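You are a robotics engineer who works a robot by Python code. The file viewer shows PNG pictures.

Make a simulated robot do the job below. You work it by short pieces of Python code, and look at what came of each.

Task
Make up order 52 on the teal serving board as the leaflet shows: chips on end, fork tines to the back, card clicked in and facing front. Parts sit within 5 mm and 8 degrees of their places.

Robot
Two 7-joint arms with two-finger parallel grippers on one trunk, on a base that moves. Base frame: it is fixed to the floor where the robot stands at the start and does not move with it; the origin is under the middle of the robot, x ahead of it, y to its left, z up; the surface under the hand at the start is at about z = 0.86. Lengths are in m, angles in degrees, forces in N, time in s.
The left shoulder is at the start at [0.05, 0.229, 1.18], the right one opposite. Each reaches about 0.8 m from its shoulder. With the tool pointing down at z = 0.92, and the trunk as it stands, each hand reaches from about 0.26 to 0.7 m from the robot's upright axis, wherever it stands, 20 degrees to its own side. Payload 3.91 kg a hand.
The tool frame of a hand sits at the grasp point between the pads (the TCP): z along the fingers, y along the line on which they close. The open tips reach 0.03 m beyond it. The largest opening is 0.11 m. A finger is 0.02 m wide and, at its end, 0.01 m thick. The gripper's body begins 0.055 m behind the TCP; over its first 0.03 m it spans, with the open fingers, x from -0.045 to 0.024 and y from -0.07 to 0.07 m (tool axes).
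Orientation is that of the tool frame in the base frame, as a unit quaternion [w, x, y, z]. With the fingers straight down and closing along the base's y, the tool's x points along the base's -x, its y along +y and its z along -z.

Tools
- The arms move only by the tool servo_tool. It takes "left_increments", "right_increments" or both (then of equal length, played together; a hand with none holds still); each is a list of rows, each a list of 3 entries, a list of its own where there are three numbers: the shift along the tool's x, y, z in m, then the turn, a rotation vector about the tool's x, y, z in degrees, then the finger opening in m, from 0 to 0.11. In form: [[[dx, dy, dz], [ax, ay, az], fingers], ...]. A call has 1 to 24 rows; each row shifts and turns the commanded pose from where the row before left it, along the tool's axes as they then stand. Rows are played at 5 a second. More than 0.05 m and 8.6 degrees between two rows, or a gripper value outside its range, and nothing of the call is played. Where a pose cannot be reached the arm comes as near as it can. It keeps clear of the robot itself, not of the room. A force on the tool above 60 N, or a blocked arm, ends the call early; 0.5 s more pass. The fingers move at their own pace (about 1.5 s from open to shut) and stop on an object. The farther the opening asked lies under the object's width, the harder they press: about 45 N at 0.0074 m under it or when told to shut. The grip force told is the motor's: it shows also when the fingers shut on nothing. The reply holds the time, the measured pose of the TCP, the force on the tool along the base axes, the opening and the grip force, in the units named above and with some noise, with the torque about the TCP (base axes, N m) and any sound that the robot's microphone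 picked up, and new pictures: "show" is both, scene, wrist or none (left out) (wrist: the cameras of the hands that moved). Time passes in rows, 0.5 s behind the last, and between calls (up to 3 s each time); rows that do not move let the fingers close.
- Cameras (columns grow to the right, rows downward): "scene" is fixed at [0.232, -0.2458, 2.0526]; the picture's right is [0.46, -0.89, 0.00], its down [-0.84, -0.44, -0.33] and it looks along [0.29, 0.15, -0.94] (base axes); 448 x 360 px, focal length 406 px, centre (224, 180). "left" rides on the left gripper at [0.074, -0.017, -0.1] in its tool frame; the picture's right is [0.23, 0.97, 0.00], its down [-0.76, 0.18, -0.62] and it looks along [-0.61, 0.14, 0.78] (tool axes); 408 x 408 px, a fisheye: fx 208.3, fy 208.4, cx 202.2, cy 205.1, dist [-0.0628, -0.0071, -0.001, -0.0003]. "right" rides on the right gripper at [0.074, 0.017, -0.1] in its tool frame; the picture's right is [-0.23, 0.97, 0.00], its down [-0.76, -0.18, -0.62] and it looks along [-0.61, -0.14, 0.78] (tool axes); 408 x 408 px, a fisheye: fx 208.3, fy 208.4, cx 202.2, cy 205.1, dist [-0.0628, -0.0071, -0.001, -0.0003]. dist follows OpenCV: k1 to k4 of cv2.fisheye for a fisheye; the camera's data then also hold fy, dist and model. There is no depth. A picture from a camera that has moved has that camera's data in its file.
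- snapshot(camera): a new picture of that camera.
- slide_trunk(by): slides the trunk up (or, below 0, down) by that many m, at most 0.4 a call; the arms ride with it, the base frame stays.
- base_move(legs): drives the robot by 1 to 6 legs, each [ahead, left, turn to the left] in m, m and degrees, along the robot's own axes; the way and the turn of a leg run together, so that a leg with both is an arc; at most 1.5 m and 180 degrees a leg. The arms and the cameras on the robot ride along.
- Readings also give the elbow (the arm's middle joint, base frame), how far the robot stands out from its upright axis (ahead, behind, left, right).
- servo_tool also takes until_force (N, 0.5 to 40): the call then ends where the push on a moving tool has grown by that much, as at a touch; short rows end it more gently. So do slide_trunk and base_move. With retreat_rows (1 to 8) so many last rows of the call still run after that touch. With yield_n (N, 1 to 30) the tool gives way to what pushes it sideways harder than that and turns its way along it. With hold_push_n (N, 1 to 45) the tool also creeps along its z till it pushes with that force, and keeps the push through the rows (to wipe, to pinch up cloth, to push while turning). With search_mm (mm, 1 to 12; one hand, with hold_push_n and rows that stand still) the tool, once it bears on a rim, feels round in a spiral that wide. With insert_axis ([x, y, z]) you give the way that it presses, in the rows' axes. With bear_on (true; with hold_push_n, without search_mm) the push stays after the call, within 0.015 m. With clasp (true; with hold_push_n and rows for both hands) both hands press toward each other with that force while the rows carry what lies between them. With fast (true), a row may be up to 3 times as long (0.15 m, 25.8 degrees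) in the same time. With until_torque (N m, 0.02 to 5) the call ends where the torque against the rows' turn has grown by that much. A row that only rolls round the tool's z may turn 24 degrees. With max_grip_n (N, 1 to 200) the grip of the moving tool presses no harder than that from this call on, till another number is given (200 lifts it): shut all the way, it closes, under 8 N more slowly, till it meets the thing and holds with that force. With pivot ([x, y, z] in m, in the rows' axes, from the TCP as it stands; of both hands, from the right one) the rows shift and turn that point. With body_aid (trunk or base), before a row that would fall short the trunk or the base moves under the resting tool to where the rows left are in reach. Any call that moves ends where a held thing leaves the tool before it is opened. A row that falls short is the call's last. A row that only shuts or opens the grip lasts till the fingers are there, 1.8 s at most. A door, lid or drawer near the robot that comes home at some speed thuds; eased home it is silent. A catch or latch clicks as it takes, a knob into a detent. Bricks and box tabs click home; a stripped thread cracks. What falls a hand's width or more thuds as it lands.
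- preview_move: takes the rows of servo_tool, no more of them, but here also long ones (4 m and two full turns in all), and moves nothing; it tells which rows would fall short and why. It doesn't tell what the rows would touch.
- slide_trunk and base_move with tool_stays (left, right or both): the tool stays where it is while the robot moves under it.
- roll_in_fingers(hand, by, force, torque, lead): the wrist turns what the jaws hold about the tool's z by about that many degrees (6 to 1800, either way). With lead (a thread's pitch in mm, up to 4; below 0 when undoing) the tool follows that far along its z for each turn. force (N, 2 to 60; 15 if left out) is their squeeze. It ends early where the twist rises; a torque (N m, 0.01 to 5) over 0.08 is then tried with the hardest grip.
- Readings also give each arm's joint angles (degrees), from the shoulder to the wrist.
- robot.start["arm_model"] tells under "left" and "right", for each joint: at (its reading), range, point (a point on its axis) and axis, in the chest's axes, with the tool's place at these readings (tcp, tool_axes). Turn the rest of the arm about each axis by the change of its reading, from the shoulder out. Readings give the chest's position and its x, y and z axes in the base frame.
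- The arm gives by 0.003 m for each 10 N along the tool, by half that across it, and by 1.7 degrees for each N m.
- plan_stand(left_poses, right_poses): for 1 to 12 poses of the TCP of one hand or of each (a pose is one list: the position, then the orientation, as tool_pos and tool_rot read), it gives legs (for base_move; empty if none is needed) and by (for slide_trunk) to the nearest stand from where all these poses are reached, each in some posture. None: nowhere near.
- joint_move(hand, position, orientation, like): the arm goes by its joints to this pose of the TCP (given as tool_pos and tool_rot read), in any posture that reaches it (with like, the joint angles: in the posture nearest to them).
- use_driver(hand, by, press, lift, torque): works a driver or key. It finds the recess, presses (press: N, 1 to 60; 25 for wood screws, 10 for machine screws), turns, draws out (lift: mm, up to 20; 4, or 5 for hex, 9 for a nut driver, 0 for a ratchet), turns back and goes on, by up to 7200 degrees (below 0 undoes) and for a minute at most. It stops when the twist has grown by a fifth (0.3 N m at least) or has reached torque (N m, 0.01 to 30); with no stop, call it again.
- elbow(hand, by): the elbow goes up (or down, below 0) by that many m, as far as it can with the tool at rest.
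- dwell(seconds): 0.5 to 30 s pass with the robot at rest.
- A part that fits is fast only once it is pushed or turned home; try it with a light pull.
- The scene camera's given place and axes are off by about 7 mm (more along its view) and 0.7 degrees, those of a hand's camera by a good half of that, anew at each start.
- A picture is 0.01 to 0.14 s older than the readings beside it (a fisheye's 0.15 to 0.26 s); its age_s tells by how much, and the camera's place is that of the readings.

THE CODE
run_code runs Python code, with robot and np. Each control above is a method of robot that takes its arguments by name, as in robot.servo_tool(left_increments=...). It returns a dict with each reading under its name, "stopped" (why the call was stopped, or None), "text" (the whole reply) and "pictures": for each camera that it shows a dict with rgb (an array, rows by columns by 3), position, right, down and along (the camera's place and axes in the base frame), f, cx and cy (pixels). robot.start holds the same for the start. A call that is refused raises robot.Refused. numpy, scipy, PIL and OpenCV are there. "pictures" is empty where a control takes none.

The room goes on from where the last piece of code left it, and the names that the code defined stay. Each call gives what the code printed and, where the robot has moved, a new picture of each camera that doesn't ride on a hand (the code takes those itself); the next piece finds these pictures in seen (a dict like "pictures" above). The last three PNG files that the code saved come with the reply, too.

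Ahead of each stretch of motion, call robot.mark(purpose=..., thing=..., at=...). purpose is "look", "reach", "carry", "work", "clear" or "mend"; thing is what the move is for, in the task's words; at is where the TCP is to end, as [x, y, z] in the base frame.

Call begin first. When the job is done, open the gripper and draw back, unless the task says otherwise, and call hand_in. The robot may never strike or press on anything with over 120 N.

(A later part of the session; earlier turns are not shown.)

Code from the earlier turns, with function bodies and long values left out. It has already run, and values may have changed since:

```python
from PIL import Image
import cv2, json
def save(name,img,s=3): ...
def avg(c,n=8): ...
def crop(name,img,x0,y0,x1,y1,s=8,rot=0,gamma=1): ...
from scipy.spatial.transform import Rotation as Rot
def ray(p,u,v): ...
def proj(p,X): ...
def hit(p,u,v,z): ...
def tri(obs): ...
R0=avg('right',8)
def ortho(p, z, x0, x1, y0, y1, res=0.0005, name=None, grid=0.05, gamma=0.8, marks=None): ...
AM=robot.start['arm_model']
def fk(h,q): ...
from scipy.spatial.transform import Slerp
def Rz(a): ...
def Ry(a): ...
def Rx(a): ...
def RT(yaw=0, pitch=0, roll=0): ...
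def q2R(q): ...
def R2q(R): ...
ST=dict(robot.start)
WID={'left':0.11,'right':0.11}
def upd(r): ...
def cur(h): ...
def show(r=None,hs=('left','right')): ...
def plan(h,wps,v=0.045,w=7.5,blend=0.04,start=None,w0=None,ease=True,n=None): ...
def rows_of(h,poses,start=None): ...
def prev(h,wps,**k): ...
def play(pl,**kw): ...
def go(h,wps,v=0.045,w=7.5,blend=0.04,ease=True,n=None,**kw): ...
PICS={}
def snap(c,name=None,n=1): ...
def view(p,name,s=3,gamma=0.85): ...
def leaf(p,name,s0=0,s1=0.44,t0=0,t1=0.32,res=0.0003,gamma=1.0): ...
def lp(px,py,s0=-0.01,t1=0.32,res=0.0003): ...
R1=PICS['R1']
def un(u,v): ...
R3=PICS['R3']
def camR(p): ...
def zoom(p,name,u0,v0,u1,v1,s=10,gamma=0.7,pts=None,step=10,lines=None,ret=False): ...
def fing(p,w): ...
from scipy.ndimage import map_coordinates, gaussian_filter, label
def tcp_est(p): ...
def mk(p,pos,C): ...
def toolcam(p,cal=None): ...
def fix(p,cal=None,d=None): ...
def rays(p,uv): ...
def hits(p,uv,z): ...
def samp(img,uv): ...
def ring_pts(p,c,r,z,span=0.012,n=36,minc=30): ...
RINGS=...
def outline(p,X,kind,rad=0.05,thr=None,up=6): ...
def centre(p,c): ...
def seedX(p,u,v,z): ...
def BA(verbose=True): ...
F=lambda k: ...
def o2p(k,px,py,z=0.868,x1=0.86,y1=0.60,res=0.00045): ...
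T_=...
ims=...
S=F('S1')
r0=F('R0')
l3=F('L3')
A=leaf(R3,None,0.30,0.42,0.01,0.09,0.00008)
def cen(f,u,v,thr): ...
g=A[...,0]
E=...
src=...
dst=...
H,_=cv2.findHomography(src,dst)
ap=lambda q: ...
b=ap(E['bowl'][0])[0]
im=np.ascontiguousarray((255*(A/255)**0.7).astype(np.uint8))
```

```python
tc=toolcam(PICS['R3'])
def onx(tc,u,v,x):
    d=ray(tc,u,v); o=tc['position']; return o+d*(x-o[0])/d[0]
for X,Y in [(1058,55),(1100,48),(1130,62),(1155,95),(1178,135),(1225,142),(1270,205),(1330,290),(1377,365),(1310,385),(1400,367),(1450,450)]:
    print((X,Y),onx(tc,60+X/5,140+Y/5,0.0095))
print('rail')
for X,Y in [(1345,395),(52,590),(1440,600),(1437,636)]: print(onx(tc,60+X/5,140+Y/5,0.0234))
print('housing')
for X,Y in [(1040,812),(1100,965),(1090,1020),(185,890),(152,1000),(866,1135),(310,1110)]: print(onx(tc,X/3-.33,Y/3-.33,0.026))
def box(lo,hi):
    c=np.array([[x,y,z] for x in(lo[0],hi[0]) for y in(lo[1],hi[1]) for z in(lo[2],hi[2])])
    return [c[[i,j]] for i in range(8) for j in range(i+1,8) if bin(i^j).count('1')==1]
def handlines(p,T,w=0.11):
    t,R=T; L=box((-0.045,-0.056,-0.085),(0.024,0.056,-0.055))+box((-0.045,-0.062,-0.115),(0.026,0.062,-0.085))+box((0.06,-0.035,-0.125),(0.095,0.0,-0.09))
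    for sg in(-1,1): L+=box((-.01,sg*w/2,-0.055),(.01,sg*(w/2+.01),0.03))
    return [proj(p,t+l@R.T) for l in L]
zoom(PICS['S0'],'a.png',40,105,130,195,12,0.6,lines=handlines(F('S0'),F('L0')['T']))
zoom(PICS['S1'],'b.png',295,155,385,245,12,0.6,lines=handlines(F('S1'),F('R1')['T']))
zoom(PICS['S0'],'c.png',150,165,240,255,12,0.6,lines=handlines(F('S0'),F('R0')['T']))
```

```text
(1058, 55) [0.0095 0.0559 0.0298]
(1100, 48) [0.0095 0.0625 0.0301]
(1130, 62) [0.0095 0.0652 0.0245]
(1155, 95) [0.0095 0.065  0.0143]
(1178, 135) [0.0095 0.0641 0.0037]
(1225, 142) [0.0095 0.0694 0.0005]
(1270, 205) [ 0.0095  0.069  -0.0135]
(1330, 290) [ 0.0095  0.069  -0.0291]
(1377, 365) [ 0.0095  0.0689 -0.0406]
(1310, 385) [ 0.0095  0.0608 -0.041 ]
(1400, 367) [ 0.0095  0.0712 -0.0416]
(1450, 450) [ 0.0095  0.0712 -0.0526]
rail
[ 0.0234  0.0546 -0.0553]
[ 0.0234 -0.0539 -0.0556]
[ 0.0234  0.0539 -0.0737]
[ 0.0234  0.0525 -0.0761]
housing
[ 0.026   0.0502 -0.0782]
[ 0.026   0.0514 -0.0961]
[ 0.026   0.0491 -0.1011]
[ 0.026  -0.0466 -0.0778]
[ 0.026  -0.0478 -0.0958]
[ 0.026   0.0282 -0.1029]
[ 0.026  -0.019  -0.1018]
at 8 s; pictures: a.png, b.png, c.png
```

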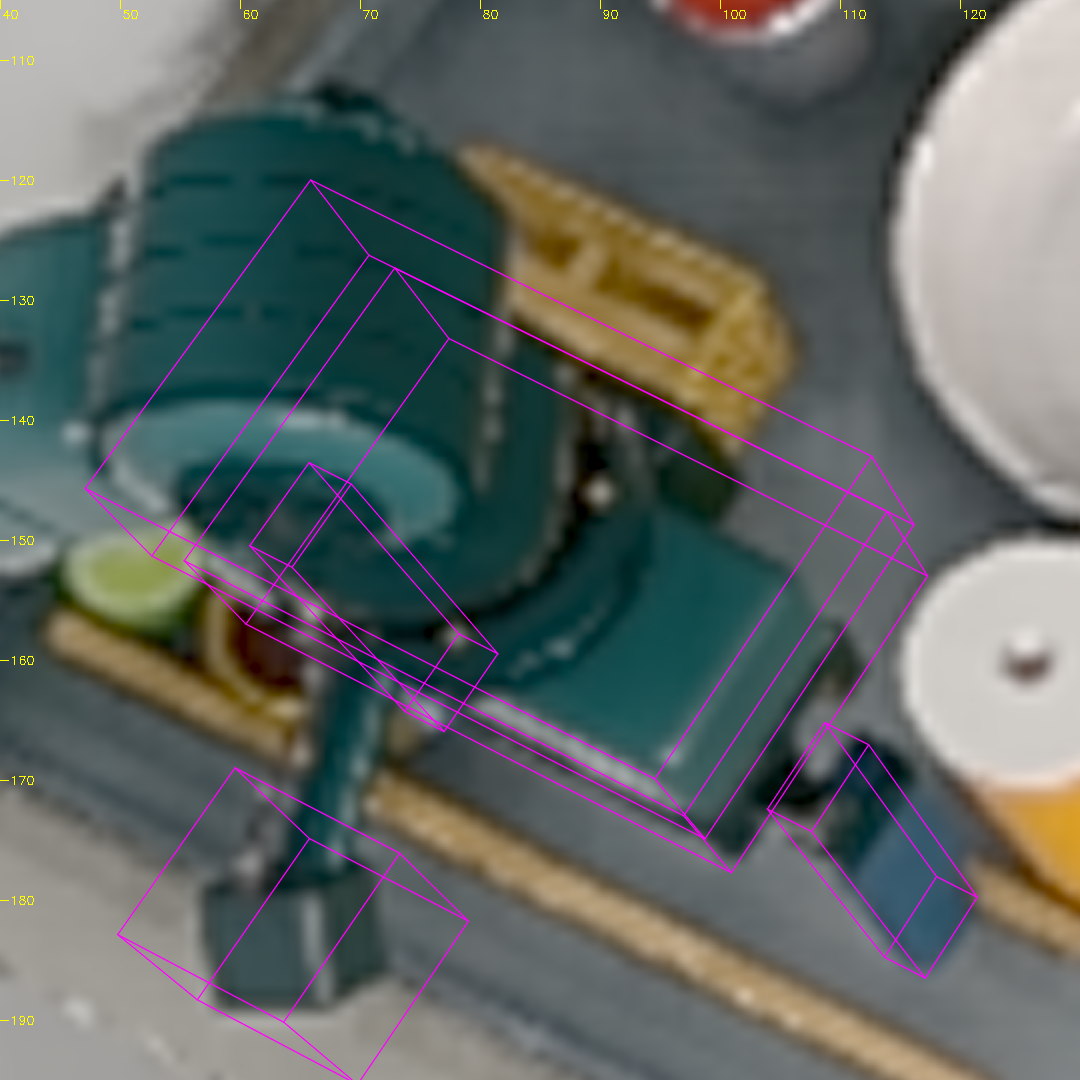

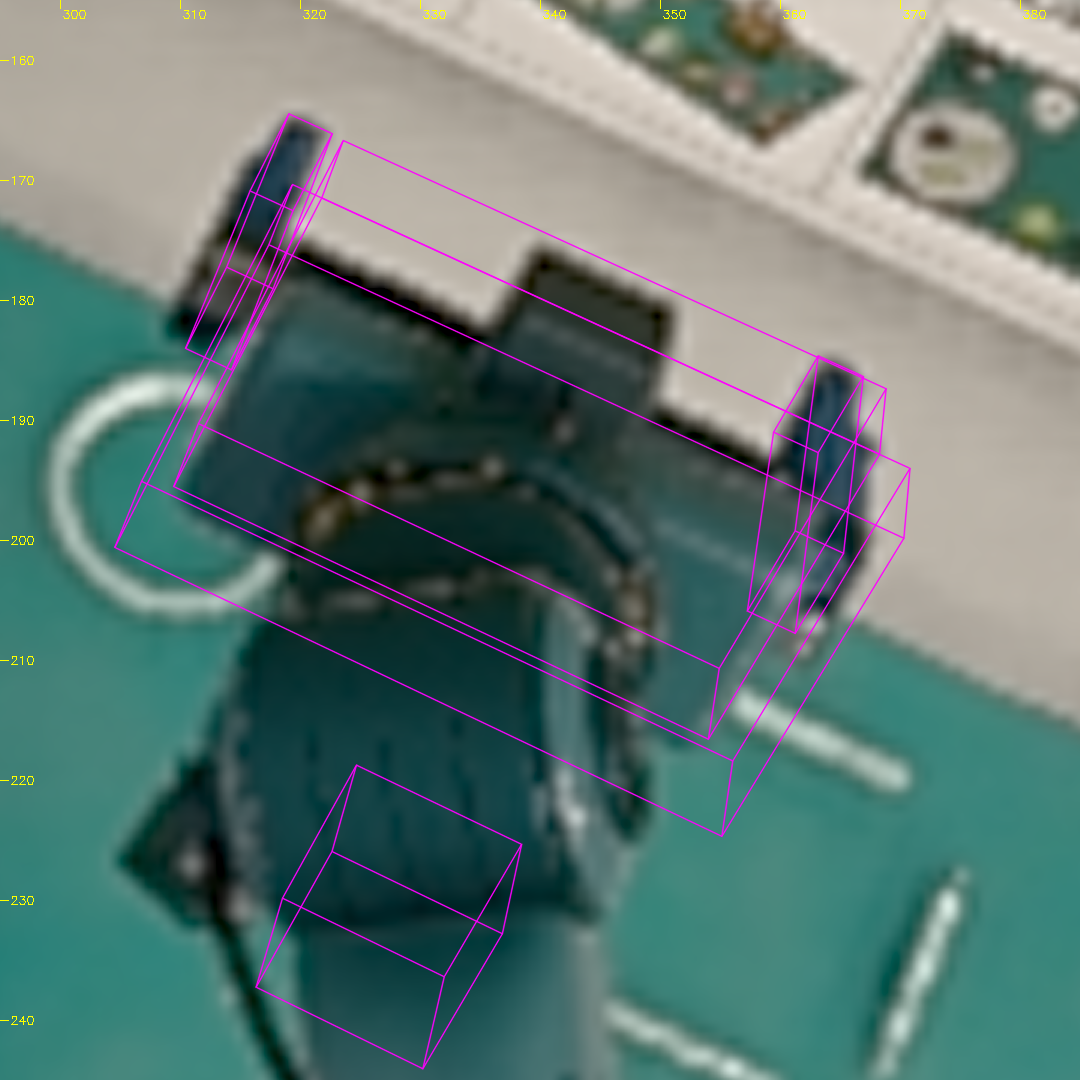

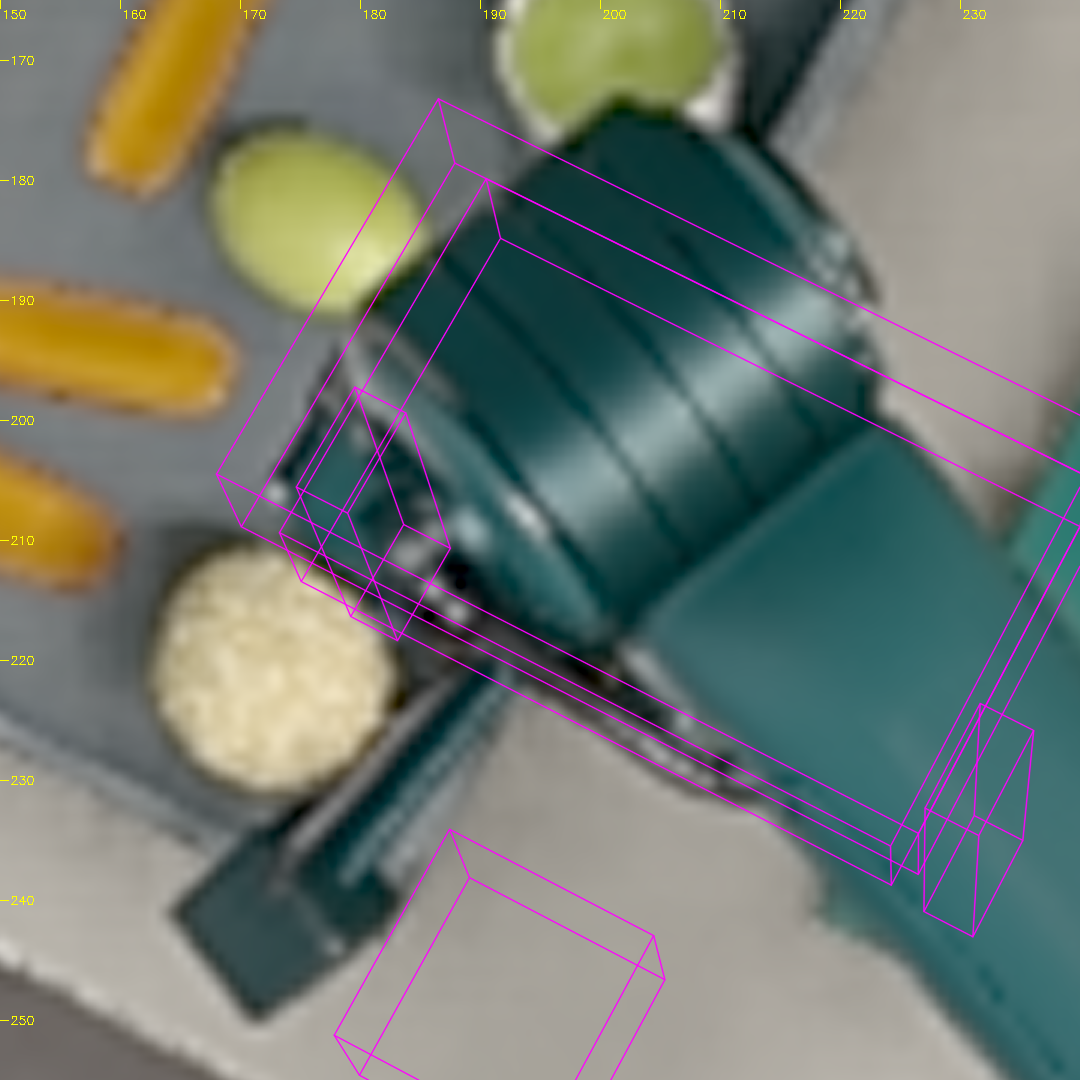

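```python
def bpts(lo,hi,st=0.005):
    ax=[np.linspace(lo[i],hi[i],max(2,int(np.ceil((hi[i]-lo[i])/st))+1)) for i in range(3)]
    G=np.stack(np.meshgrid(*ax,indexing='ij'),-1); m=np.zeros(G.shape[:3],bool); m[[0,-1]]=1; m[:,[0,-1]]=1; m[:,:,[0,-1]]=1; return G[m]
def hand_pts(h,w):
    s=1 if h=='right' else -1; fin=[]
    f=np.vstack([bpts((-.01,0,0.024),(.01,0.0075,0.03),0.003),bpts((-.01,0,0.002),(.01,0.01,0.024),0.003),bpts((-.01,0,-0.041),(.01,0.014,0.002)),bpts((-.012,0,-0.056),(.012,0.016,-0.041))])
    f[:,1]+=w/2; fin=np.vstack([f,f*[1,-1,1]])
    an=np.linspace(0,2*np.pi,24,endpoint=False)
    cyl=np.array([[r*np.cos(a),r*np.sin(a),z] for z,r in[(-.11,.038),(-.125,.038),(-.14,.04),(-.16,.048),(-.175,.053),(-.19,.055),(-.21,.05),(-.228,.035)] for a in an])
    body=np.vstack([bpts((-.024,-.055,-.103),(.026,.055,-.055),0.008),bpts((-.045,-.017,-.103),(-.024,.017,-.055),0.007),cyl,bpts((0.066,s*0.019-0.016,-0.126),(0.097,s*0.019+0.016,-0.09),0.008),bpts((0.03,s*0.012-0.008,-0.125),(0.07,s*0.012+0.008,-0.105),0.008)])
    return fin,body
def sd_cyl(c,r,z0,z1):
    def f(P):
        a=np.hypot(P[:,0]-c[0],P[:,1]-c[1])-r; b=np.maximum(z0-P[:,2],P[:,2]-z1); return np.minimum(np.maximum(a,b),0)+np.hypot(np.maximum(a,0),np.maximum(b,0))
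    return f
def sd_box(c,half,yaw=0,rr=0):
    R=Rz(yaw); c=np.array(c); half=np.array(half)-rr
    def f(P):
        q=np.abs((P-c)@R)-half; return np.linalg.norm(np.maximum(q,0),axis=1)+np.minimum(q.max(1),0)-rr
    return f
def sd_lohi(lo,hi): lo=np.array(lo);hi=np.array(hi); return sd_box((lo+hi)/2,(hi-lo)/2)
def sd_bowl(c,z0):
    prof=np.array([[0,0.004],[0.055,0.004],[0.07,0.014],[0.081,0.032],[0.087,0.054]])
    def f(P):
        q=np.c_[np.hypot(P[:,0]-c[0],P[:,1]-c[1]),P[:,2]-z0]; d=np.full(len(q),9.)
        for a,b in zip(prof[:-1],prof[1:]):
            t=np.clip((q-a)@(b-a)/((b-a)@(b-a)),0,1); d=np.minimum(d,np.linalg.norm(q-a-t[:,None]*(b-a),axis=1))
        return d-0.003
    return f
ZT=0.861; ZB=0.872
CH={'A':(0.4317,0.1312,-87.5),'B':(0.4793,0.1258,-74.5),'C':(0.5635,0.1405,5),'D':(0.7585,0.0305,10),'E':(0.7295,0.4085,-92),'F':(0.6915,0.4905,-13)}
OB={'wall':lambda P:0.563-P[:,1],'counter':sd_lohi((0.337,-0.82,0.8),(1.07,0.57,0.858)),'shelf':sd_lohi((0.64,-0.9,1.46),(1.07,0.57,1.6)),
'trayfloor':sd_lohi((0.385,-0.015,0.85),(0.808,0.53,ZT)),'trayR':sd_lohi((0.38,-0.018,0.85),(0.808,-0.008,0.882)),'trayL':sd_lohi((0.38,0.52,0.85),(0.808,0.532,0.882)),'trayB':sd_lohi((0.798,-0.018,0.85),(0.808,0.532,0.882)),'trayF':sd_lohi((0.377,-0.018,0.85),(0.386,0.532,0.882)),
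'rail1':sd_lohi((0.416,0.208,0.85),(0.426,0.502,0.872)),'rail2':sd_lohi((0.466,0.208,0.85),(0.476,0.502,0.872)),
'board':sd_lohi((0.435,-0.629,0.85),(0.735,-0.11,ZB)),'leaflet':lambda P:np.maximum(-(P-[0.835,0,0.86])@np.array([0.86,0,-0.51]),np.maximum(P[:,1]+0.09,P[:,2]-1.14)),
'stand':lambda P:np.minimum(np.minimum(sd_cyl((0.699,0.0925),0.028,ZT,0.88)(P),sd_cyl((0.699,0.0925),0.005,ZT,1.0)(P)),sd_cyl((0.699,0.0925),0.016,0.99,1.04)(P)),
'cup':sd_cyl((0.5054,0.2226),0.032,ZT,0.971),'card':sd_lohi((0.757,0.402,ZT),(0.763,0.505,0.985)),'cardhold':sd_lohi((0.749,0.425,ZT),(0.772,0.49,0.878)),
'straw':sd_cyl((0.7585,0.378),0.005,ZT,1.04),'strawhold':sd_cyl((0.7575,0.377),0.016,ZT,0.913),
'basket':lambda P:np.minimum(sd_lohi((0.497,0.366,ZT),(0.581,0.465,0.912))(P),sd_lohi((0.531,0.46,0.9),(0.548,0.53,0.912))(P)),
'bowl':sd_bowl((0.6526,0.2643),ZT),'rice':lambda P:np.linalg.norm(P-[0.4272,0.0344,0.877],axis=1)-0.029,'egg':sd_box((0.5358,0.0839,0.874),(0.023,0.03,0.014),0,0.012),'patty':sd_cyl((0.77,0.1044),0.026,ZT,0.885),
'lime':sd_cyl((0.4473,0.4903),0.019,ZT,0.879),'green':sd_cyl((0.6038,0.0322),0.03,ZT,0.908),'brass':sd_cyl((0.4464,0.4214),0.025,ZT,0.913),'red':sd_cyl((0.659,0.43),0.025,ZT,0.91),
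'fork':sd_lohi((0.764,0.15,ZT),(0.786,0.335,0.88))}
for k,(x,y,a) in CH.items(): OB['chip'+k]=sd_box((x,y,ZT+0.0065),(0.043,0.0138,0.0065),a,0.005)
def clear(h,p,R,w,skip=(),top=4,extra=None):
    fin,body=hand_pts(h,w); out=[]
    for nm,P in[('f',fin),('b',body)]+([('x',extra)] if extra is not None else []):
        Pw=p+P@R.T
        for k,f in OB.items():
            if k in skip and nm!='b': continue
            out.append((round(float(f(Pw).min())*1000,1),nm+':'+k))
    return sorted(out)[:top]
def clear_path(h,poses,skip=(),extra=None,top=5,start=None):
    best={}; p0,R0_=start if start is not None else cur(h); w0=WID[h]
    for i,(p,R,w) in enumerate(poses):
        sl=Slerp([0,1],Rot.from_matrix([R0_,R]))
        for t in(0.33,0.66,1):
            for d,k in clear(h,p0+(p-p0)*t,sl(t).as_matrix(),w,skip,8,extra):
                if k not in best or d<best[k][0]: best[k]=(d,k,i)
        p0,R0_=p,R
    return sorted(best.values())[:top]
# fast arm model
class Arm:
    def __init__(s,h):
        m=AM[h]; s.at=np.radians(m['at']); s.ax=np.array(m['axis']); s.ax/=np.linalg.norm(s.ax,axis=1)[:,None]; s.pt=np.array(m['point']); s.tcp=np.array(m['tcp']); s.R=Rot.from_matrix(np.array(m['tool_axes']).T).as_matrix(); s.lim=np.radians(m['range'])
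        s.K=np.array([[[0,-a[2],a[1]],[a[2],0,-a[0]],[-a[1],a[0],0]] for a in s.ax]); s.K2=s.K@s.K
    def fk(s,q):
        R=np.eye(3); t=np.zeros(3); A=np.zeros((7,3)); Pn=np.zeros((7,3)); d=q-s.at
        for i in range(7):
            A[i]=R@s.ax[i]; Pn[i]=R@s.pt[i]+t; Ri=np.eye(3)+np.sin(d[i])*s.K[i]+(1-np.cos(d[i]))*s.K2[i]; R=R@Ri; t=Pn[i]-R@s.pt[i]
        p=R@s.tcp+t; J=np.vstack([np.cross(A,p-Pn).T,A.T*0.25]); return p,R@s.R,J,Pn
    def ik(s,p,R,q,it=30,null=0.15):
        q=q.copy(); mid=s.lim.mean(1); hw=(s.lim[:,1]-s.lim[:,0])/2
        for i in range(it):
            p_,R_,J,Pn=s.fk(q); e=np.r_[p-p_,0.25*Rot.from_matrix(R@R_.T).as_rotvec()]
            if np.abs(e).max()<2e-4 and i>2: break
            Jp=J.T@np.linalg.inv(J@J.T+1e-4*np.eye(6)); dq=Jp@e
            g=-((q-mid)/hw)**7*null*(i<it*0.6); dq+=g-Jp@(J@g)
            dq*=min(1,0.3/np.abs(dq).max()); q=np.clip(q+dq,s.lim[:,0],s.lim[:,1])
        p_,R_,J,Pn=s.fk(q); err=np.linalg.norm(np.r_[p-p_,0.25*Rot.from_matrix(R@R_.T).as_rotvec()]); return q,err,Pn
ARM={h:Arm(h) for h in AM}
def chest(base=None):
    if base is None: return np.array(ST['chest position']),np.array(ST['chest axes']).T
    return np.array([base[0],base[1],1.18+(base[3] if len(base)>3 else 0)]),Rz(base[2])
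def sim(h,poses,q=None,base=None,verb=True,every=None):
    c,C=chest(base); q=np.radians(ST[h+'_joint angles'] if q is None else q); worst=0; mm=999; dmax=0; out=[]
    for i,(p,R,*_) in enumerate(poses):
        q,e,Pn=ARM[h].ik(C.T@(p-c),C.T@R,q); worst=max(worst,e); m=np.degrees(np.minimum(q-ARM[h].lim[:,0],ARM[h].lim[:,1]-q)); mm=min(mm,m.min()); d=np.linalg.norm(Pn[5]-Pn[1]); dmax=max(dmax,d)
        out.append((np.degrees(q),e,c+C@Pn[3],d))
        if every and i%every==0: print(i,np.degrees(q).round(0),round(e,4),(c+C@Pn[3]).round(2),round(d,3))
    if verb: print(h,'err %.4f margin %.0f dmax %.3f'%(worst,mm,dmax),'q',np.degrees(q).round(0),'elbow',out[-1][2].round(2))
    return out
# what stands right of the counter
print(hit(F('R0'),13,167,0.858),hit(F('R0'),62,255,0.858))
print(tri([(F('R0'),19,186),(F('R1'),*un(1160,602))]))
zoom(R1,'a.png',0,120,90,340,5,0.7); zoom(R0,'b.png',0,130,110,330,5,0.7)
```

```text
[ 0.3439 -0.8042  0.858 ] [ 0.8196 -0.8751  0.858 ]
(array([ 0.3879, -0.159 ,  1.1945]), array([0.074, 0.074]))
at 8 s; pictures: a.png, b.png
```

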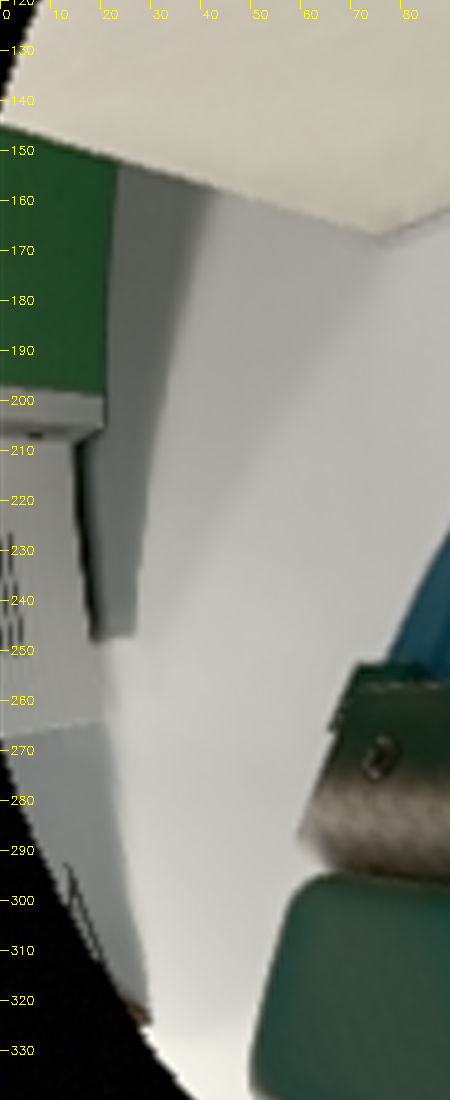

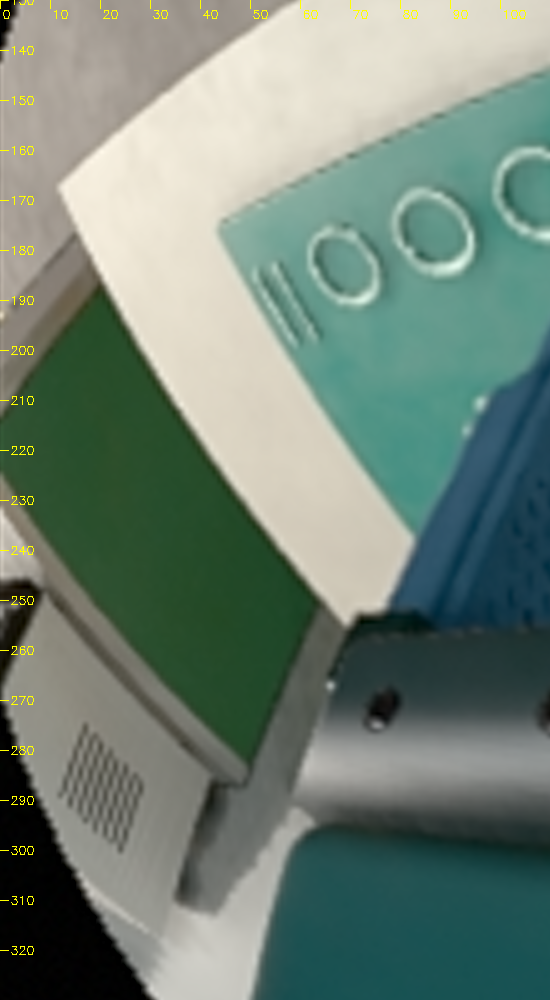

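```python
print(tri([(F('R0'),49,284),(F('R1'),21,199)]))
def W(G,R,off=0.015): return np.array(G)-R[:,2]*(0.19+off)
K={'cup pick':W((0.505,0.223,0.935),RT(-10,40)),'cup place':W((0.685,-0.296,0.946),RT(-40,40)),'stand pick':W((0.699,0.092,0.96),RT(0,55)),'stand place':W((0.688,-0.177,0.97),RT(0,55)),
'straw pick':W((0.7585,0.378,1.02),RT(20,50)),'straw up':W((0.685,-0.296,1.15),RT(-30,50)),'card pick':W((0.76,0.452,0.97),RT(90,35)),'card place':W((0.688,-0.177,1.14),RT(90,35)),
'basket pick':W((0.539,0.415,0.895),RT(90,0)),'basket place':W((0.657,-0.457,0.905),RT(-90,10)),'chip place':W((0.68,-0.478,0.95),RT(0,60)),'E':W((0.73,0.38,0.867),RT(90,25)),'F':W((0.66,0.498,0.867),RT(0,25)),'D':W((0.728,0.025,0.867),RT(10,30)),
'A':W((0.432,0.16,0.867),RT(-90,30)),'rice':W((0.427,0.034,0.875),RT(0,0)),'patty':W((0.77,0.104,0.872),RT(0,0)),'lime':W((0.447,0.49,0.87),RT(0,0)),'red':W((0.659,0.43,0.895),RT(30,20)),'red place':W((0.496,-0.528,0.905),RT(-60,20)),'fork':W((0.775,0.28,0.87),RT(90,0)),'fork place':W((0.51,-0.598,0.88),RT(0,0))}
print(list(K))
for b in [(0.1325,-0.031,0),(0.15,-0.1,-15),(0.15,-0.15,-20),(0.15,-0.2,-20),(0.14,-0.15,-30),(0.14,-0.2,-30),(0.14,-0.25,-30),(0.13,-0.15,-40),(0.13,-0.2,-40)]:
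    for dz in (0,-0.08):
        c,C=chest(b+(dz,)); sh=c+C@[0.05,0.229,0]
        print(b,dz,sh.round(2),' '.join('%3d'%(1000*np.linalg.norm(w-sh)) for w in K.values()))
def P7(p,R): return [float(x) for x in p]+R2q(R)
for poses in ([P7((0.76,0.44,0.98),RT(90,35)),P7((0.688,-0.19,1.14),RT(90,35))],[P7((0.539,0.415,0.91),RT(90,0)),P7((0.657,-0.457,0.92),RT(-90,0))],[P7((0.95,0.1,0.95),RT(0,0))],[P7((0.85,0.1,0.95),RT(0,0))]):
    print(robot.plan_stand(left_poses=poses)['text'])
```

```text
(array([ 1.125 , -1.3783,  0.8597]), array([0.0021, 0.0021]))
['cup pick', 'cup place', 'stand pick', 'stand place', 'straw pick', 'straw up', 'card pick', 'card place', 'basket pick', 'basket place', 'chip place', 'E', 'F', 'D', 'A', 'rice', 'patty', 'lime', 'red', 'red place', 'fork', 'fork place']
(0.1325, -0.031, 0) 0 [0.18 0.2  1.18] 217 578 378 512 447 563 594 717 424 783 758 570 508 502 291 310 603 407 469 725 607 865
(0.1325, -0.031, 0) -0.08 [0.18 0.2  1.1 ] 198 573 365 504 449 583 594 735 417 780 749 557 494 486 263 295 595 394 460 721 598 860
(0.15, -0.1, -15) 0 [0.26 0.11 1.18] 201 463 292 398 415 448 552 603 423 667 648 523 517 406 269 210 522 438 454 615 555 756
(0.15, -0.1, -15) -0.08 [0.26 0.11 1.1 ] 181 456 274 387 417 473 552 625 416 663 637 509 503 387 239 186 512 426 445 610 545 750
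(0.15, -0.15, -20) 0 [0.28 0.05 1.18] 238 410 278 345 435 394 564 551 458 609 587 532 554 379 298 182 508 485 482 553 560 693
(0.15, -0.15, -20) -0.08 [0.28 0.05 1.1 ] 221 403 260 332 437 422 564 575 451 605 575 518 541 358 271 153 498 474 474 547 551 687
(0.15, -0.2, -20) 0 [ 0.28 -0.    1.18] 281 380 291 314 468 362 591 521 499 571 542 556 595 377 335 185 516 531 519 507 583 647
(0.15, -0.2, -20) -0.08 [ 0.28 -0.    1.1 ] 267 373 273 301 470 392 591 546 493 567 529 544 583 356 312 157 506 521 511 501 574 640
(0.14, -0.15, -30) 0 [0.3  0.02 1.18] 251 378 263 313 435 362 558 519 466 576 556 525 563 356 305 163 489 501 486 523 551 663
(0.14, -0.15, -30) -0.08 [0.3  0.02 1.1 ] 235 370 244 299 437 392 558 544 459 571 543 511 550 334 279 131 479 490 478 517 542 656
(0.14, -0.2, -30) 0 [ 0.3  -0.03  1.18] 296 349 281 283 471 331 588 490 509 538 511 552 606 357 346 174 500 547 525 476 576 616
(0.14, -0.2, -30) -0.08 [ 0.3  -0.03  1.1 ] 283 340 262 268 473 364 587 516 503 533 497 539 594 335 323 144 490 538 517 469 567 609
(0.14, -0.25, -30) 0 [ 0.3  -0.08  1.18] 343 325 305 260 509 305 619 464 553 503 468 583 649 365 389 197 515 595 566 431 604 570
(0.14, -0.25, -30) -0.08 [ 0.3  -0.08  1.1 ] 331 316 288 244 511 340 619 492 547 497 452 570 639 344 368 171 506 586 559 423 596 563
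(0.13, -0.15, -40) 0 [ 0.32 -0.01  1.18] 274 346 258 281 444 330 561 487 483 542 522 527 580 340 323 155 478 524 499 489 551 629
(0.13, -0.15, -40) -0.08 [ 0.32 -0.01  1.1 ] 259 337 238 266 446 363 561 514 477 537 509 513 568 316 298 120 468 514 491 482 542 622
(0.13, -0.2, -40) 0 [ 0.32 -0.06  1.18] 320 319 281 254 482 301 593 460 528 504 478 557 624 345 365 175 492 572 540 443 579 582
(0.13, -0.2, -40) -0.08 [ 0.32 -0.06  1.1 ] 308 309 262 237 484 336 593 488 521 499 463 544 613 322 344 145 482 562 533 435 570 575
legs: [[0.0, 0.15, 0.0], [0.0, 0.0, -90.0]]
by: 0.0
legs: [[0.0, 0.0, -90.0]]
by: 0.0
legs: None
by: None
legs: [[0.0, 0.15, 0.0], [0.0, 0.0, -90.0]]
by: 0.0
at 8 s; pictures: scene
```

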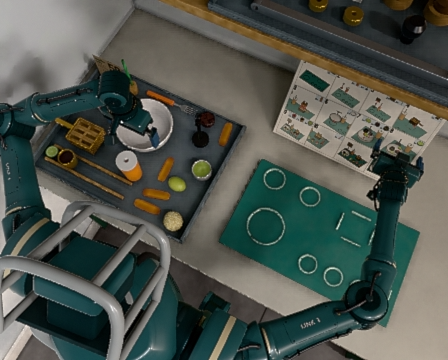

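```python
def TP(G,R,off=0.015): return np.array(G,float)-R[:,2]*off
Gs=np.array([0.699,0.0925,0.962]); Gc=np.array([0.5054,0.2226,0.935])
for yaw,pit in [(25,55),(35,55),(10,55)]:
    Rs=RT(yaw,pit); pre=TP(Gs,Rs)-Rs[:,2]*0.11+[0,0,0.05]
    wps=[([0.70,-0.33,1.08],RT(yaw/2,52),0.05),(pre,Rs),(TP(Gs,Rs),Rs),(TP(Gs,Rs)+[0,0,0.05],Rs),(TP((0.688,-0.177,1.02),Rs),Rs),(TP((0.688,-0.177,0.973),Rs),Rs)]
    print(yaw,pit,pre); prev('right',wps); sim('right',plan('right',wps)); print(clear_path('right',plan('right',wps[:3])))
for yaw,pit in [(0,40),(-20,40),(-30,35)]:
    Rc=RT(yaw,pit); pre=TP(Gc,Rc)-Rc[:,2]*0.10+[0,0,0.02]
    wps=[(pre,Rc,0.09),(TP(Gc,Rc),Rc),(TP(Gc,Rc)+[0,0,0.06],Rc)]
    print(yaw,pit,pre); prev('left',wps); sim('left',plan('left',wps)); print(clear_path('left',plan('left',wps[:2])))
```

```text
25 55 [0.6062 0.0492 1.0837]
27 rows; every row is in reach
right err 0.0001 margin 15 dmax 0.537 q [  88.   53. -105.  114. -149.   40. -112.] elbow [ 0.38 -0.5   1.17]
[(9.4, 'f:stand', 17), (15.7, 'b:stand', 18), (27.7, 'f:leaflet', 0), (35.1, 'b:green', 18), (55.4, 'b:egg', 18)]
35 55 [0.6151 0.0338 1.0837]
27 rows; every row is in reach
right err 0.0001 margin 18 dmax 0.538 q [  89.   55. -106.  111. -137.   28. -130.] elbow [ 0.37 -0.5   1.17]
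[(9.4, 'f:stand', 17), (15.7, 'b:stand', 18), (27.4, 'f:leaflet', 0), (34.8, 'b:green', 18), (61.4, 'b:egg', 18)]
10 55 [0.5982 0.0747 1.0837]
28 rows; every row is in reach
right err 0.0001 margin 8 dmax 0.537 q [  95.   45. -113.  116. -156.   56.  -89.] elbow [ 0.41 -0.47  1.19]
[(9.6, 'f:stand', 17), (15.7, 'b:stand', 18), (27.8, 'f:leaflet', 0), (45.4, 'b:green', 18), (55.1, 'b:egg', 18)]
0 40 [0.4315 0.2226 1.0431]
11 rows; left hand would fall short: row 4, 5, 6, 7 (row 4: joint 4 at its end (1 is at the shoulder); short by 0.005 m and 1.0 degrees; the last pose is in reach with the trunk moved by 0.1 m; with body_aid the robot looks for a place from which the rows are in reach)
left err 0.1500 margin 0 dmax 0.363 q [ 74.  80. -81. 144.  44. -77.  75.] elbow [0.25 0.5  1.16]
[(13.0, 'f:cup', 8), (22.1, 'b:cup', 9), (42.5, 'f:bowl', 9), (51.6, 'f:chipC', 9), (51.7, 'f:chipB', 9)]
-20 40 [0.4359 0.2479 1.0431]
12 rows; left hand would fall short: row 5, 6, 7 (row 5: joint 4 at its end (1 is at the shoulder); short by 0.01 m and 3.0 degrees; the last pose is in reach with the trunk moved by 0.1 m; with body_aid the robot looks for a place from which the rows are in reach)
left err 0.0961 margin 0 dmax 0.367 q [ 71.  90. -78. 144.  56. -55.  47.] elbow [0.2  0.51 1.18]
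[(13.0, 'f:cup', 9), (22.1, 'b:cup', 10), (27.0, 'f:bowl', 10), (45.1, 'f:chipB', 10), (55.6, 'f:rail2', 10)]
-30 35 [0.4483 0.2556 1.0492]
12 rows; left hand would fall short: row 6, 7 (row 6: joint 4 at its end (1 is at the shoulder); short by 0.008 m and 2.0 degrees; another posture of the arm reaches the last pose; with body_aid the robot looks for a place from which the rows are in reach)
left err 0.0274 margin 0 dmax 0.370 q [ 77.  89. -81. 142.  71. -56.  28.] elbow [0.21 0.51 1.18]
[(13.0, 'f:cup', 9), (20.7, 'f:bowl', 10), (22.2, 'b:cup', 10), (44.5, 'f:chipB', 10), (51.8, 'f:rail2', 10)]
at 8 s; pictures: scene
```

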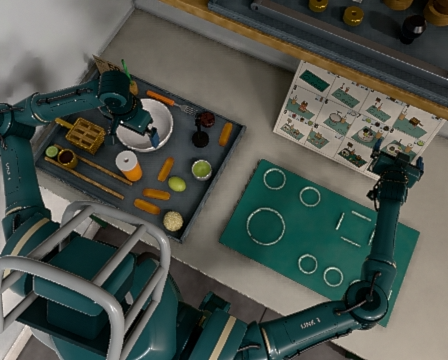

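```python
for yaw,pit,p in [(65,60,[0.57,-0.41,1.05]),(55,55,[0.55,-0.42,1.06]),(60,50,[0.55,-0.41,1.08])]:
    wps=[(p,RT(yaw,pit),0.11)]
    prev('right',wps); sim('right',plan('right',wps)); print(clear_path('right',plan('right',wps)))
B2=(0.14,-0.175,-30)
c0,C0=chest(); c1,C1=chest(B2)
def ride(p,R): return c1+C1@C0.T@(p-c0), C1@C0.T@R
stL=ride(*cur('left')); print(stL[0], ride(np.array([0.55,-0.41,1.08]),np.eye(3))[0])
for yaw,pit in [(0,50),(-20,50),(20,50),(0,40)]:
    Rs=RT(yaw,pit); pre=TP(Gs,Rs)-Rs[:,2]*0.09+[0,0,0.06]
    wps=[(pre,Rs,0.05),(TP(Gs,Rs),Rs),(TP(Gs,Rs)+[0,0,0.05],Rs),(TP((0.688,-0.177,1.02),Rs),Rs),(TP((0.688,-0.177,0.973),Rs),Rs)]
    print(yaw,pit); sim('left',plan('left',wps,start=stL),base=B2,every=5)
```

```text
11 rows; right hand would fall short: row 2, 3, 4, 5, 6, 7, 8, 9, 10 (row 2: joint 7 at its end (1 is at the shoulder); short by 0.009 m and 3.0 degrees; another posture of the arm reaches the last pose; with body_aid the robot looks for a place from which the rows are in reach)
right err 0.2629 margin 0 dmax 0.545 q [  22.   37.   28.   96.  -89.  109. -172.] elbow [ 0.29 -0.45  0.96]
[(25.8, 'f:leaflet', 0), (95.2, 'b:board', 0), (109.2, 'b:counter', 0), (110.9, 'b:leaflet', 0), (122.2, 'f:counter', 0)]
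9 rows; right hand would fall short: row 2, 3, 4, 5, 6, 7, 8, 9 (row 2: joint 7 at its end (1 is at the shoulder); short by 0.014 m and 3.0 degrees; another posture of the arm reaches the last pose; with body_aid the robot looks for a place from which the rows are in reach)
right err 0.2206 margin 0 dmax 0.540 q [  13.   42.   31.  106.  -89.  102. -172.] elbow [ 0.25 -0.48  0.97]
[(27.6, 'f:leaflet', 0), (95.9, 'b:board', 0), (109.9, 'b:counter', 0), (112.6, 'b:leaflet', 0), (122.6, 'f:counter', 0)]
10 rows; right hand would fall short: row 2, 3, 4, 5, 6, 7, 8, 9, 10 (row 2: joint 7 at its end (1 is at the shoulder); short by 0.014 m and 3.0 degrees; another posture of the arm reaches the last pose; with body_aid the robot looks for a place from which the rows are in reach)
right err 0.2121 margin 0 dmax 0.542 q [  21.   45.   26.  105.  -88.  109. -172.] elbow [ 0.28 -0.48  0.98]
[(27.1, 'f:leaflet', 0), (96.3, 'b:board', 0), (110.3, 'b:counter', 0), (112.1, 'b:leaflet', 0), (122.8, 'f:counter', 0)]
[ 0.6018 -0.1971  1.1349] [ 0.312  -0.712   1.0817]
0 50
0 [  97.   53.  -72.  113.  101. -110.   64.] 0.0001 [0.59 0.11 1.21] 0.369
5 [ 97. 102. -74. 144.  76. -91.  61.] 0.0058 [0.41 0.29 1.18] 0.227
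10 [  88.  118. -104.  138.   31.  -53.   72.] 0.0 [0.33 0.31 1.18] 0.258
15 [ 88.  87. -96. 140.  33. -82.  90.] 0.0 [0.48 0.25 1.18] 0.245
20 [ 83.  55. -98. 128.  30. -95. 106.] 0.0 [0.58 0.11 1.15] 0.301
left err 0.0410 margin 0 dmax 0.369 q [ 83.  55. -98. 128.  30. -95. 106.] elbow [0.58 0.11 1.15]
-20 50
0 [  97.   55.  -71.  114.  101. -109.   62.] 0.0001 [0.59 0.11 1.21] 0.366
5 [ 97. 119. -77. 141.  83. -72.  31.] 0.0001 [0.32 0.31 1.17] 0.239
10 [ 101.  124. -111.  129.   57.  -38.   27.] 0.0 [0.3  0.31 1.14] 0.301
15 [ 102.   90. -109.  139.   37.  -64.   73.] 0.0 [0.47 0.26 1.18] 0.25
left err 0.0001 margin 3 dmax 0.366 q [  90.   67. -107.  133.   26.  -72.   91.] elbow [0.56 0.17 1.17]
20 50
0 [  98.   52.  -72.  112.  101. -110.   65.] 0.0001 [0.59 0.1  1.21] 0.374
5 [ 109.   81.  -86.  139.   80. -105.   80.] 0.0001 [0.5  0.23 1.2 ] 0.252
10 [ 79. 108. -80. 144.  41. -88.  92.] 0.0319 [0.38 0.3  1.2 ] 0.227
15 [ 74.  93. -83. 138.  34. -90.  99.] 0.0 [0.46 0.27 1.18] 0.254
20 [  84.   47.  -91.  122.   40. -115.  116.] 0.0001 [0.6  0.07 1.16] 0.332
left err 0.0438 margin 0 dmax 0.374 q [  85.   45.  -99.  119.   39. -110.  121.] elbow [0.6  0.06 1.15]
0 40
0 [  97.   54.  -71.  113.  101. -110.   64.] 0.0001 [0.59 0.11 1.21] 0.37
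5 [101. 106. -76. 140.  79. -92.  55.] 0.0 [0.39 0.29 1.17] 0.247
10 [  91.  113. -100.  131.   50.  -60.   60.] 0.0 [0.36 0.3  1.17] 0.288
15 [ 91.  76. -92. 134.  49. -87.  89.] 0.0 [0.53 0.21 1.18] 0.277
left err 0.0001 margin 3 dmax 0.370 q [ 87.  57. -97. 125.  44. -91. 101.] elbow [0.58 0.12 1.17]
at 8 s; pictures: scene
```

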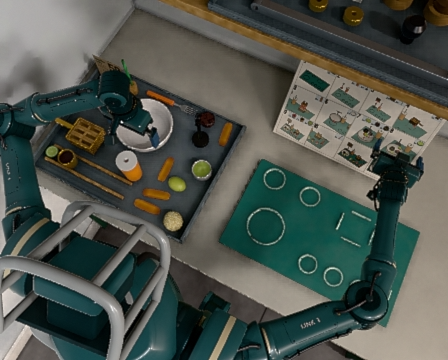

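```python
from scipy.spatial import cKDTree
def RU(yaw,pitch,roll=0): return RT(yaw,pitch,roll)@Rz(180)   # camera on the upper side
def other(h):
    o='left' if h=='right' else 'right'; p,R=cur(o); f,b=hand_pts(o,ST[o+'_width']); P=p+np.vstack([f,b])@R.T; t=cKDTree(P)
    el=np.array(ST[o+'_elbow']); wr=p-0.19*R[:,2]
    def fn(X):
        s=np.clip((X-el)@(wr-el)/((wr-el)@(wr-el)),0,1); d=np.linalg.norm(X-el-s[:,None]*(wr-el),axis=1)-0.05
        return np.minimum(d,t.query(X,distance_upper_bound=0.3)[0])
    OB['otherarm']=fn
other('right')
Rs=RU(25,52); pre=TP(Gs,Rs)-Rs[:,2]*0.075+[0,0,0.012]
wps=[([0.70,-0.27,1.07],RT(10,55)@Rz(85),0.06),(pre,Rs,0.06)]
rest=[(TP(Gs,Rs),Rs),(TP(Gs,Rs)+[0,0,0.05],Rs),(TP((0.688,-0.177,1.02),Rs),Rs),(TP((0.688,-0.177,0.973),Rs),Rs)]
print(pre); prev('right',wps+rest); sim('right',plan('right',wps+rest),every=4); print(clear_path('right',plan('right',wps+rest[:1])))
print(len(plan('right',wps,w=8.4)))
```

```text
[0.6347 0.0625 1.0294]
34 rows; every row is in reach
0 [  89.   50. -103.   61. -109.   21. -147.] 0.0001 [ 0.4  -0.48  1.17] 0.547
4 [  88.   58.  -95.   86. -127.   37.  -99.] 0.0 [ 0.36 -0.51  1.17] 0.473
8 [  85.   61.  -86.  105. -132.   49.  -62.] 0.0 [ 0.35 -0.52  1.16] 0.403
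12 [  81.   55.  -80.  116. -137.   62.  -23.] 0.0 [ 0.38 -0.5   1.15] 0.359
16 [  78.   37.  -78.  115. -141.   73.   14.] 0.0 [ 0.44 -0.43  1.13] 0.362
20 [  76.   19.  -80.  108. -147.   77.   50.] 0.0001 [ 0.47 -0.34  1.11] 0.389
24 [  78.    6.  -89.   87. -149.   63.   68.] 0.0001 [ 0.49 -0.27  1.11] 0.471
28 [  86.   30.  -91.  107. -141.   59.   66.] 0.0 [ 0.46 -0.4   1.16] 0.396
32 [  82.   53.  -93.  114. -139.   46.   55.] 0.0 [ 0.38 -0.5   1.15] 0.365
right err 0.0001 margin 13 dmax 0.547 q [  79.   53.  -92.  113. -141.   45.   56.] elbow [ 0.38 -0.5   1.14]
[(15.5, 'f:stand', 24), (23.2, 'b:stand', 25), (24.2, 'f:leaflet', 0), (34.0, 'b:otherarm', 23), (57.9, 'f:bowl', 25)]
22
at 8 s; pictures: scene
```

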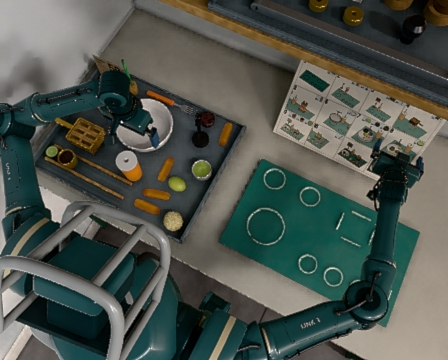

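```python
def go(h,wps,v=0.045,w=8.3,blend=0.04,ease=True,n=None,still=1,**kw):
    ps=plan(h,wps,v=v,w=w,blend=blend,ease=ease,n=n); ps=ps+[ps[-1]]*still
    return play({h:ps},**kw)
def refine_pose(h):
    # mean of the pose reading and the hand camera's pose reading
    p=snap(h); t,R=tcp_est(p); ST[h+'_tool_pos']=list(t); ST[h+'_tool_rot']=R2q(R); return p
robot.mark(purpose='reach',thing='card stand',at=TP(Gs,Rs).tolist())
r=go('right',wps); show(r,['right'])
p=snap('right','R4',8); snap('scene','S4',4); snap('left','L4',4)
zoom(p,'a.png',0,0,408,300,3.6,0.6,step=20)
```

```text
t 12.4 stopped None base [0.1324, -0.0276, -0.1] chest [0.1317, -0.0305, 1.1797]
  right [0.6325 0.0613 1.0304] z [ 0.712  0.336 -0.617] y [ 0.426 -0.905 -0.001] w 0.06 g 0.0 F [-0.3, -0.4, 0.5] T [0.0, -0.01, -0.02] 
    q [63.8, 8.2, -69.8, 103.8, -157.2, 82.0, 56.3] elb [0.4604, -0.2867, 1.0512]
   right joints allow a turn about the tool's z of [120.0, -290.0]
at 12 s; pictures: scene, a.png
```

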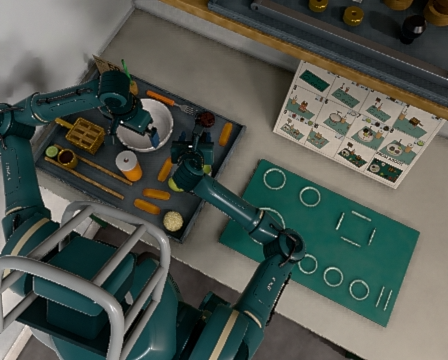

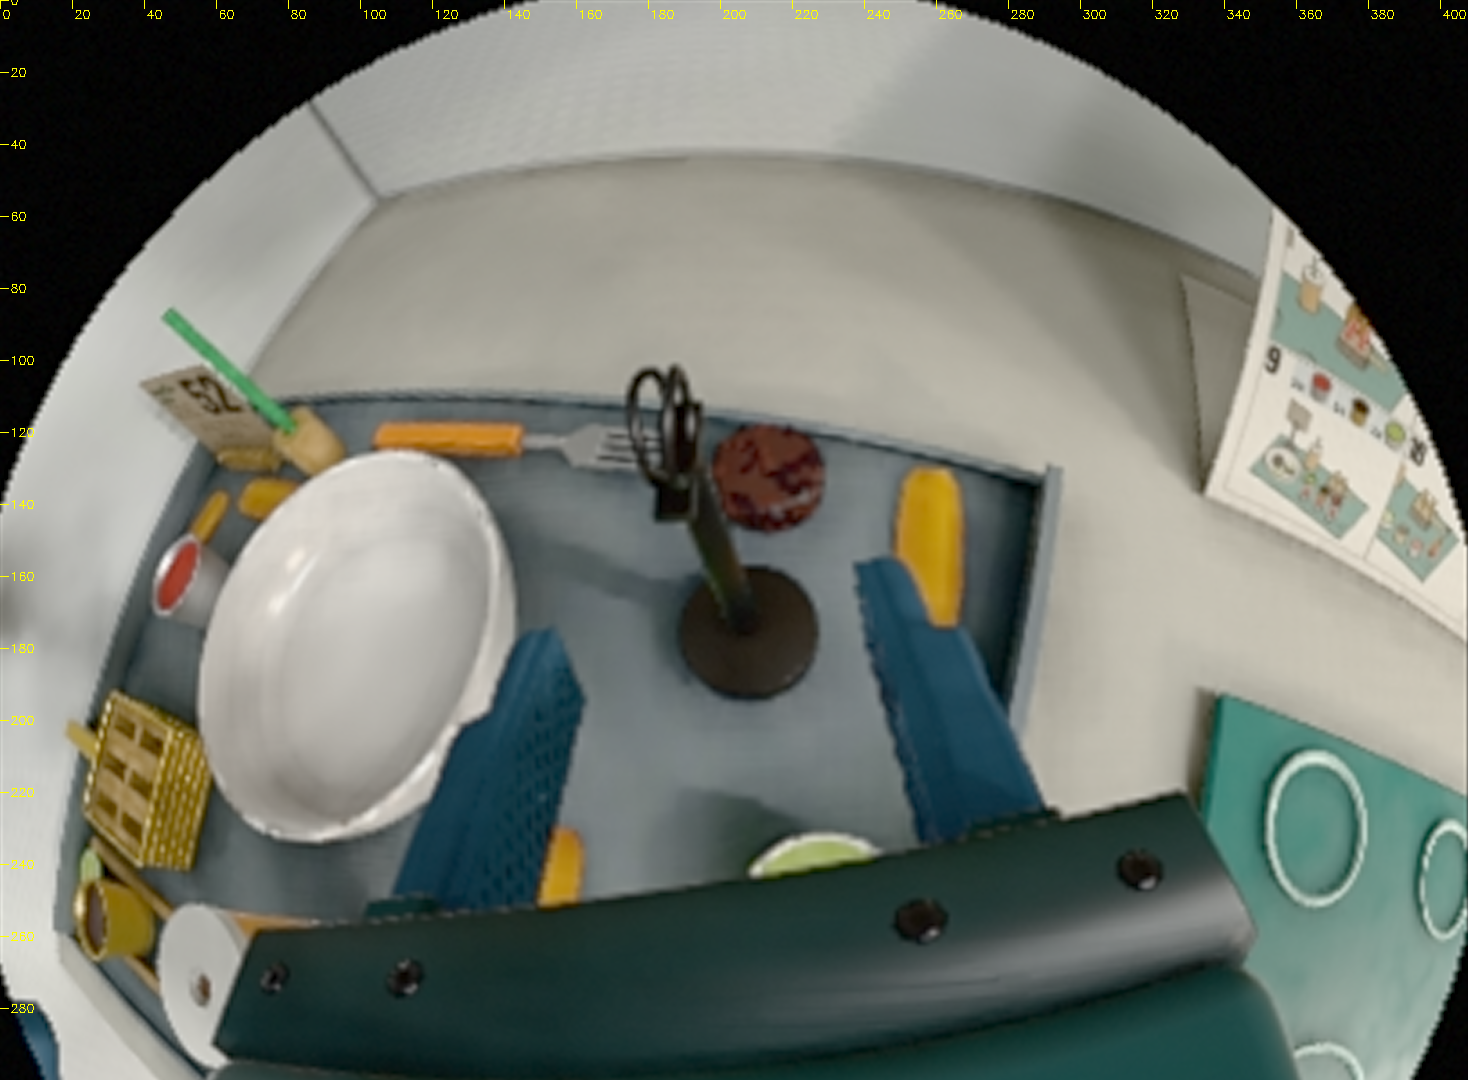

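```python
zoom(PICS['R4'],'a.png',160,90,240,200,12,0.45,step=5)
zoom(PICS['L4'],'b.png',100,150,170,225,14,0.45,step=5)
zoom(PICS['R4'],'c.png',30,75,190,175,9,0.7,step=10)
```

```text
at 12 s; pictures: a.png, b.png, c.png
```

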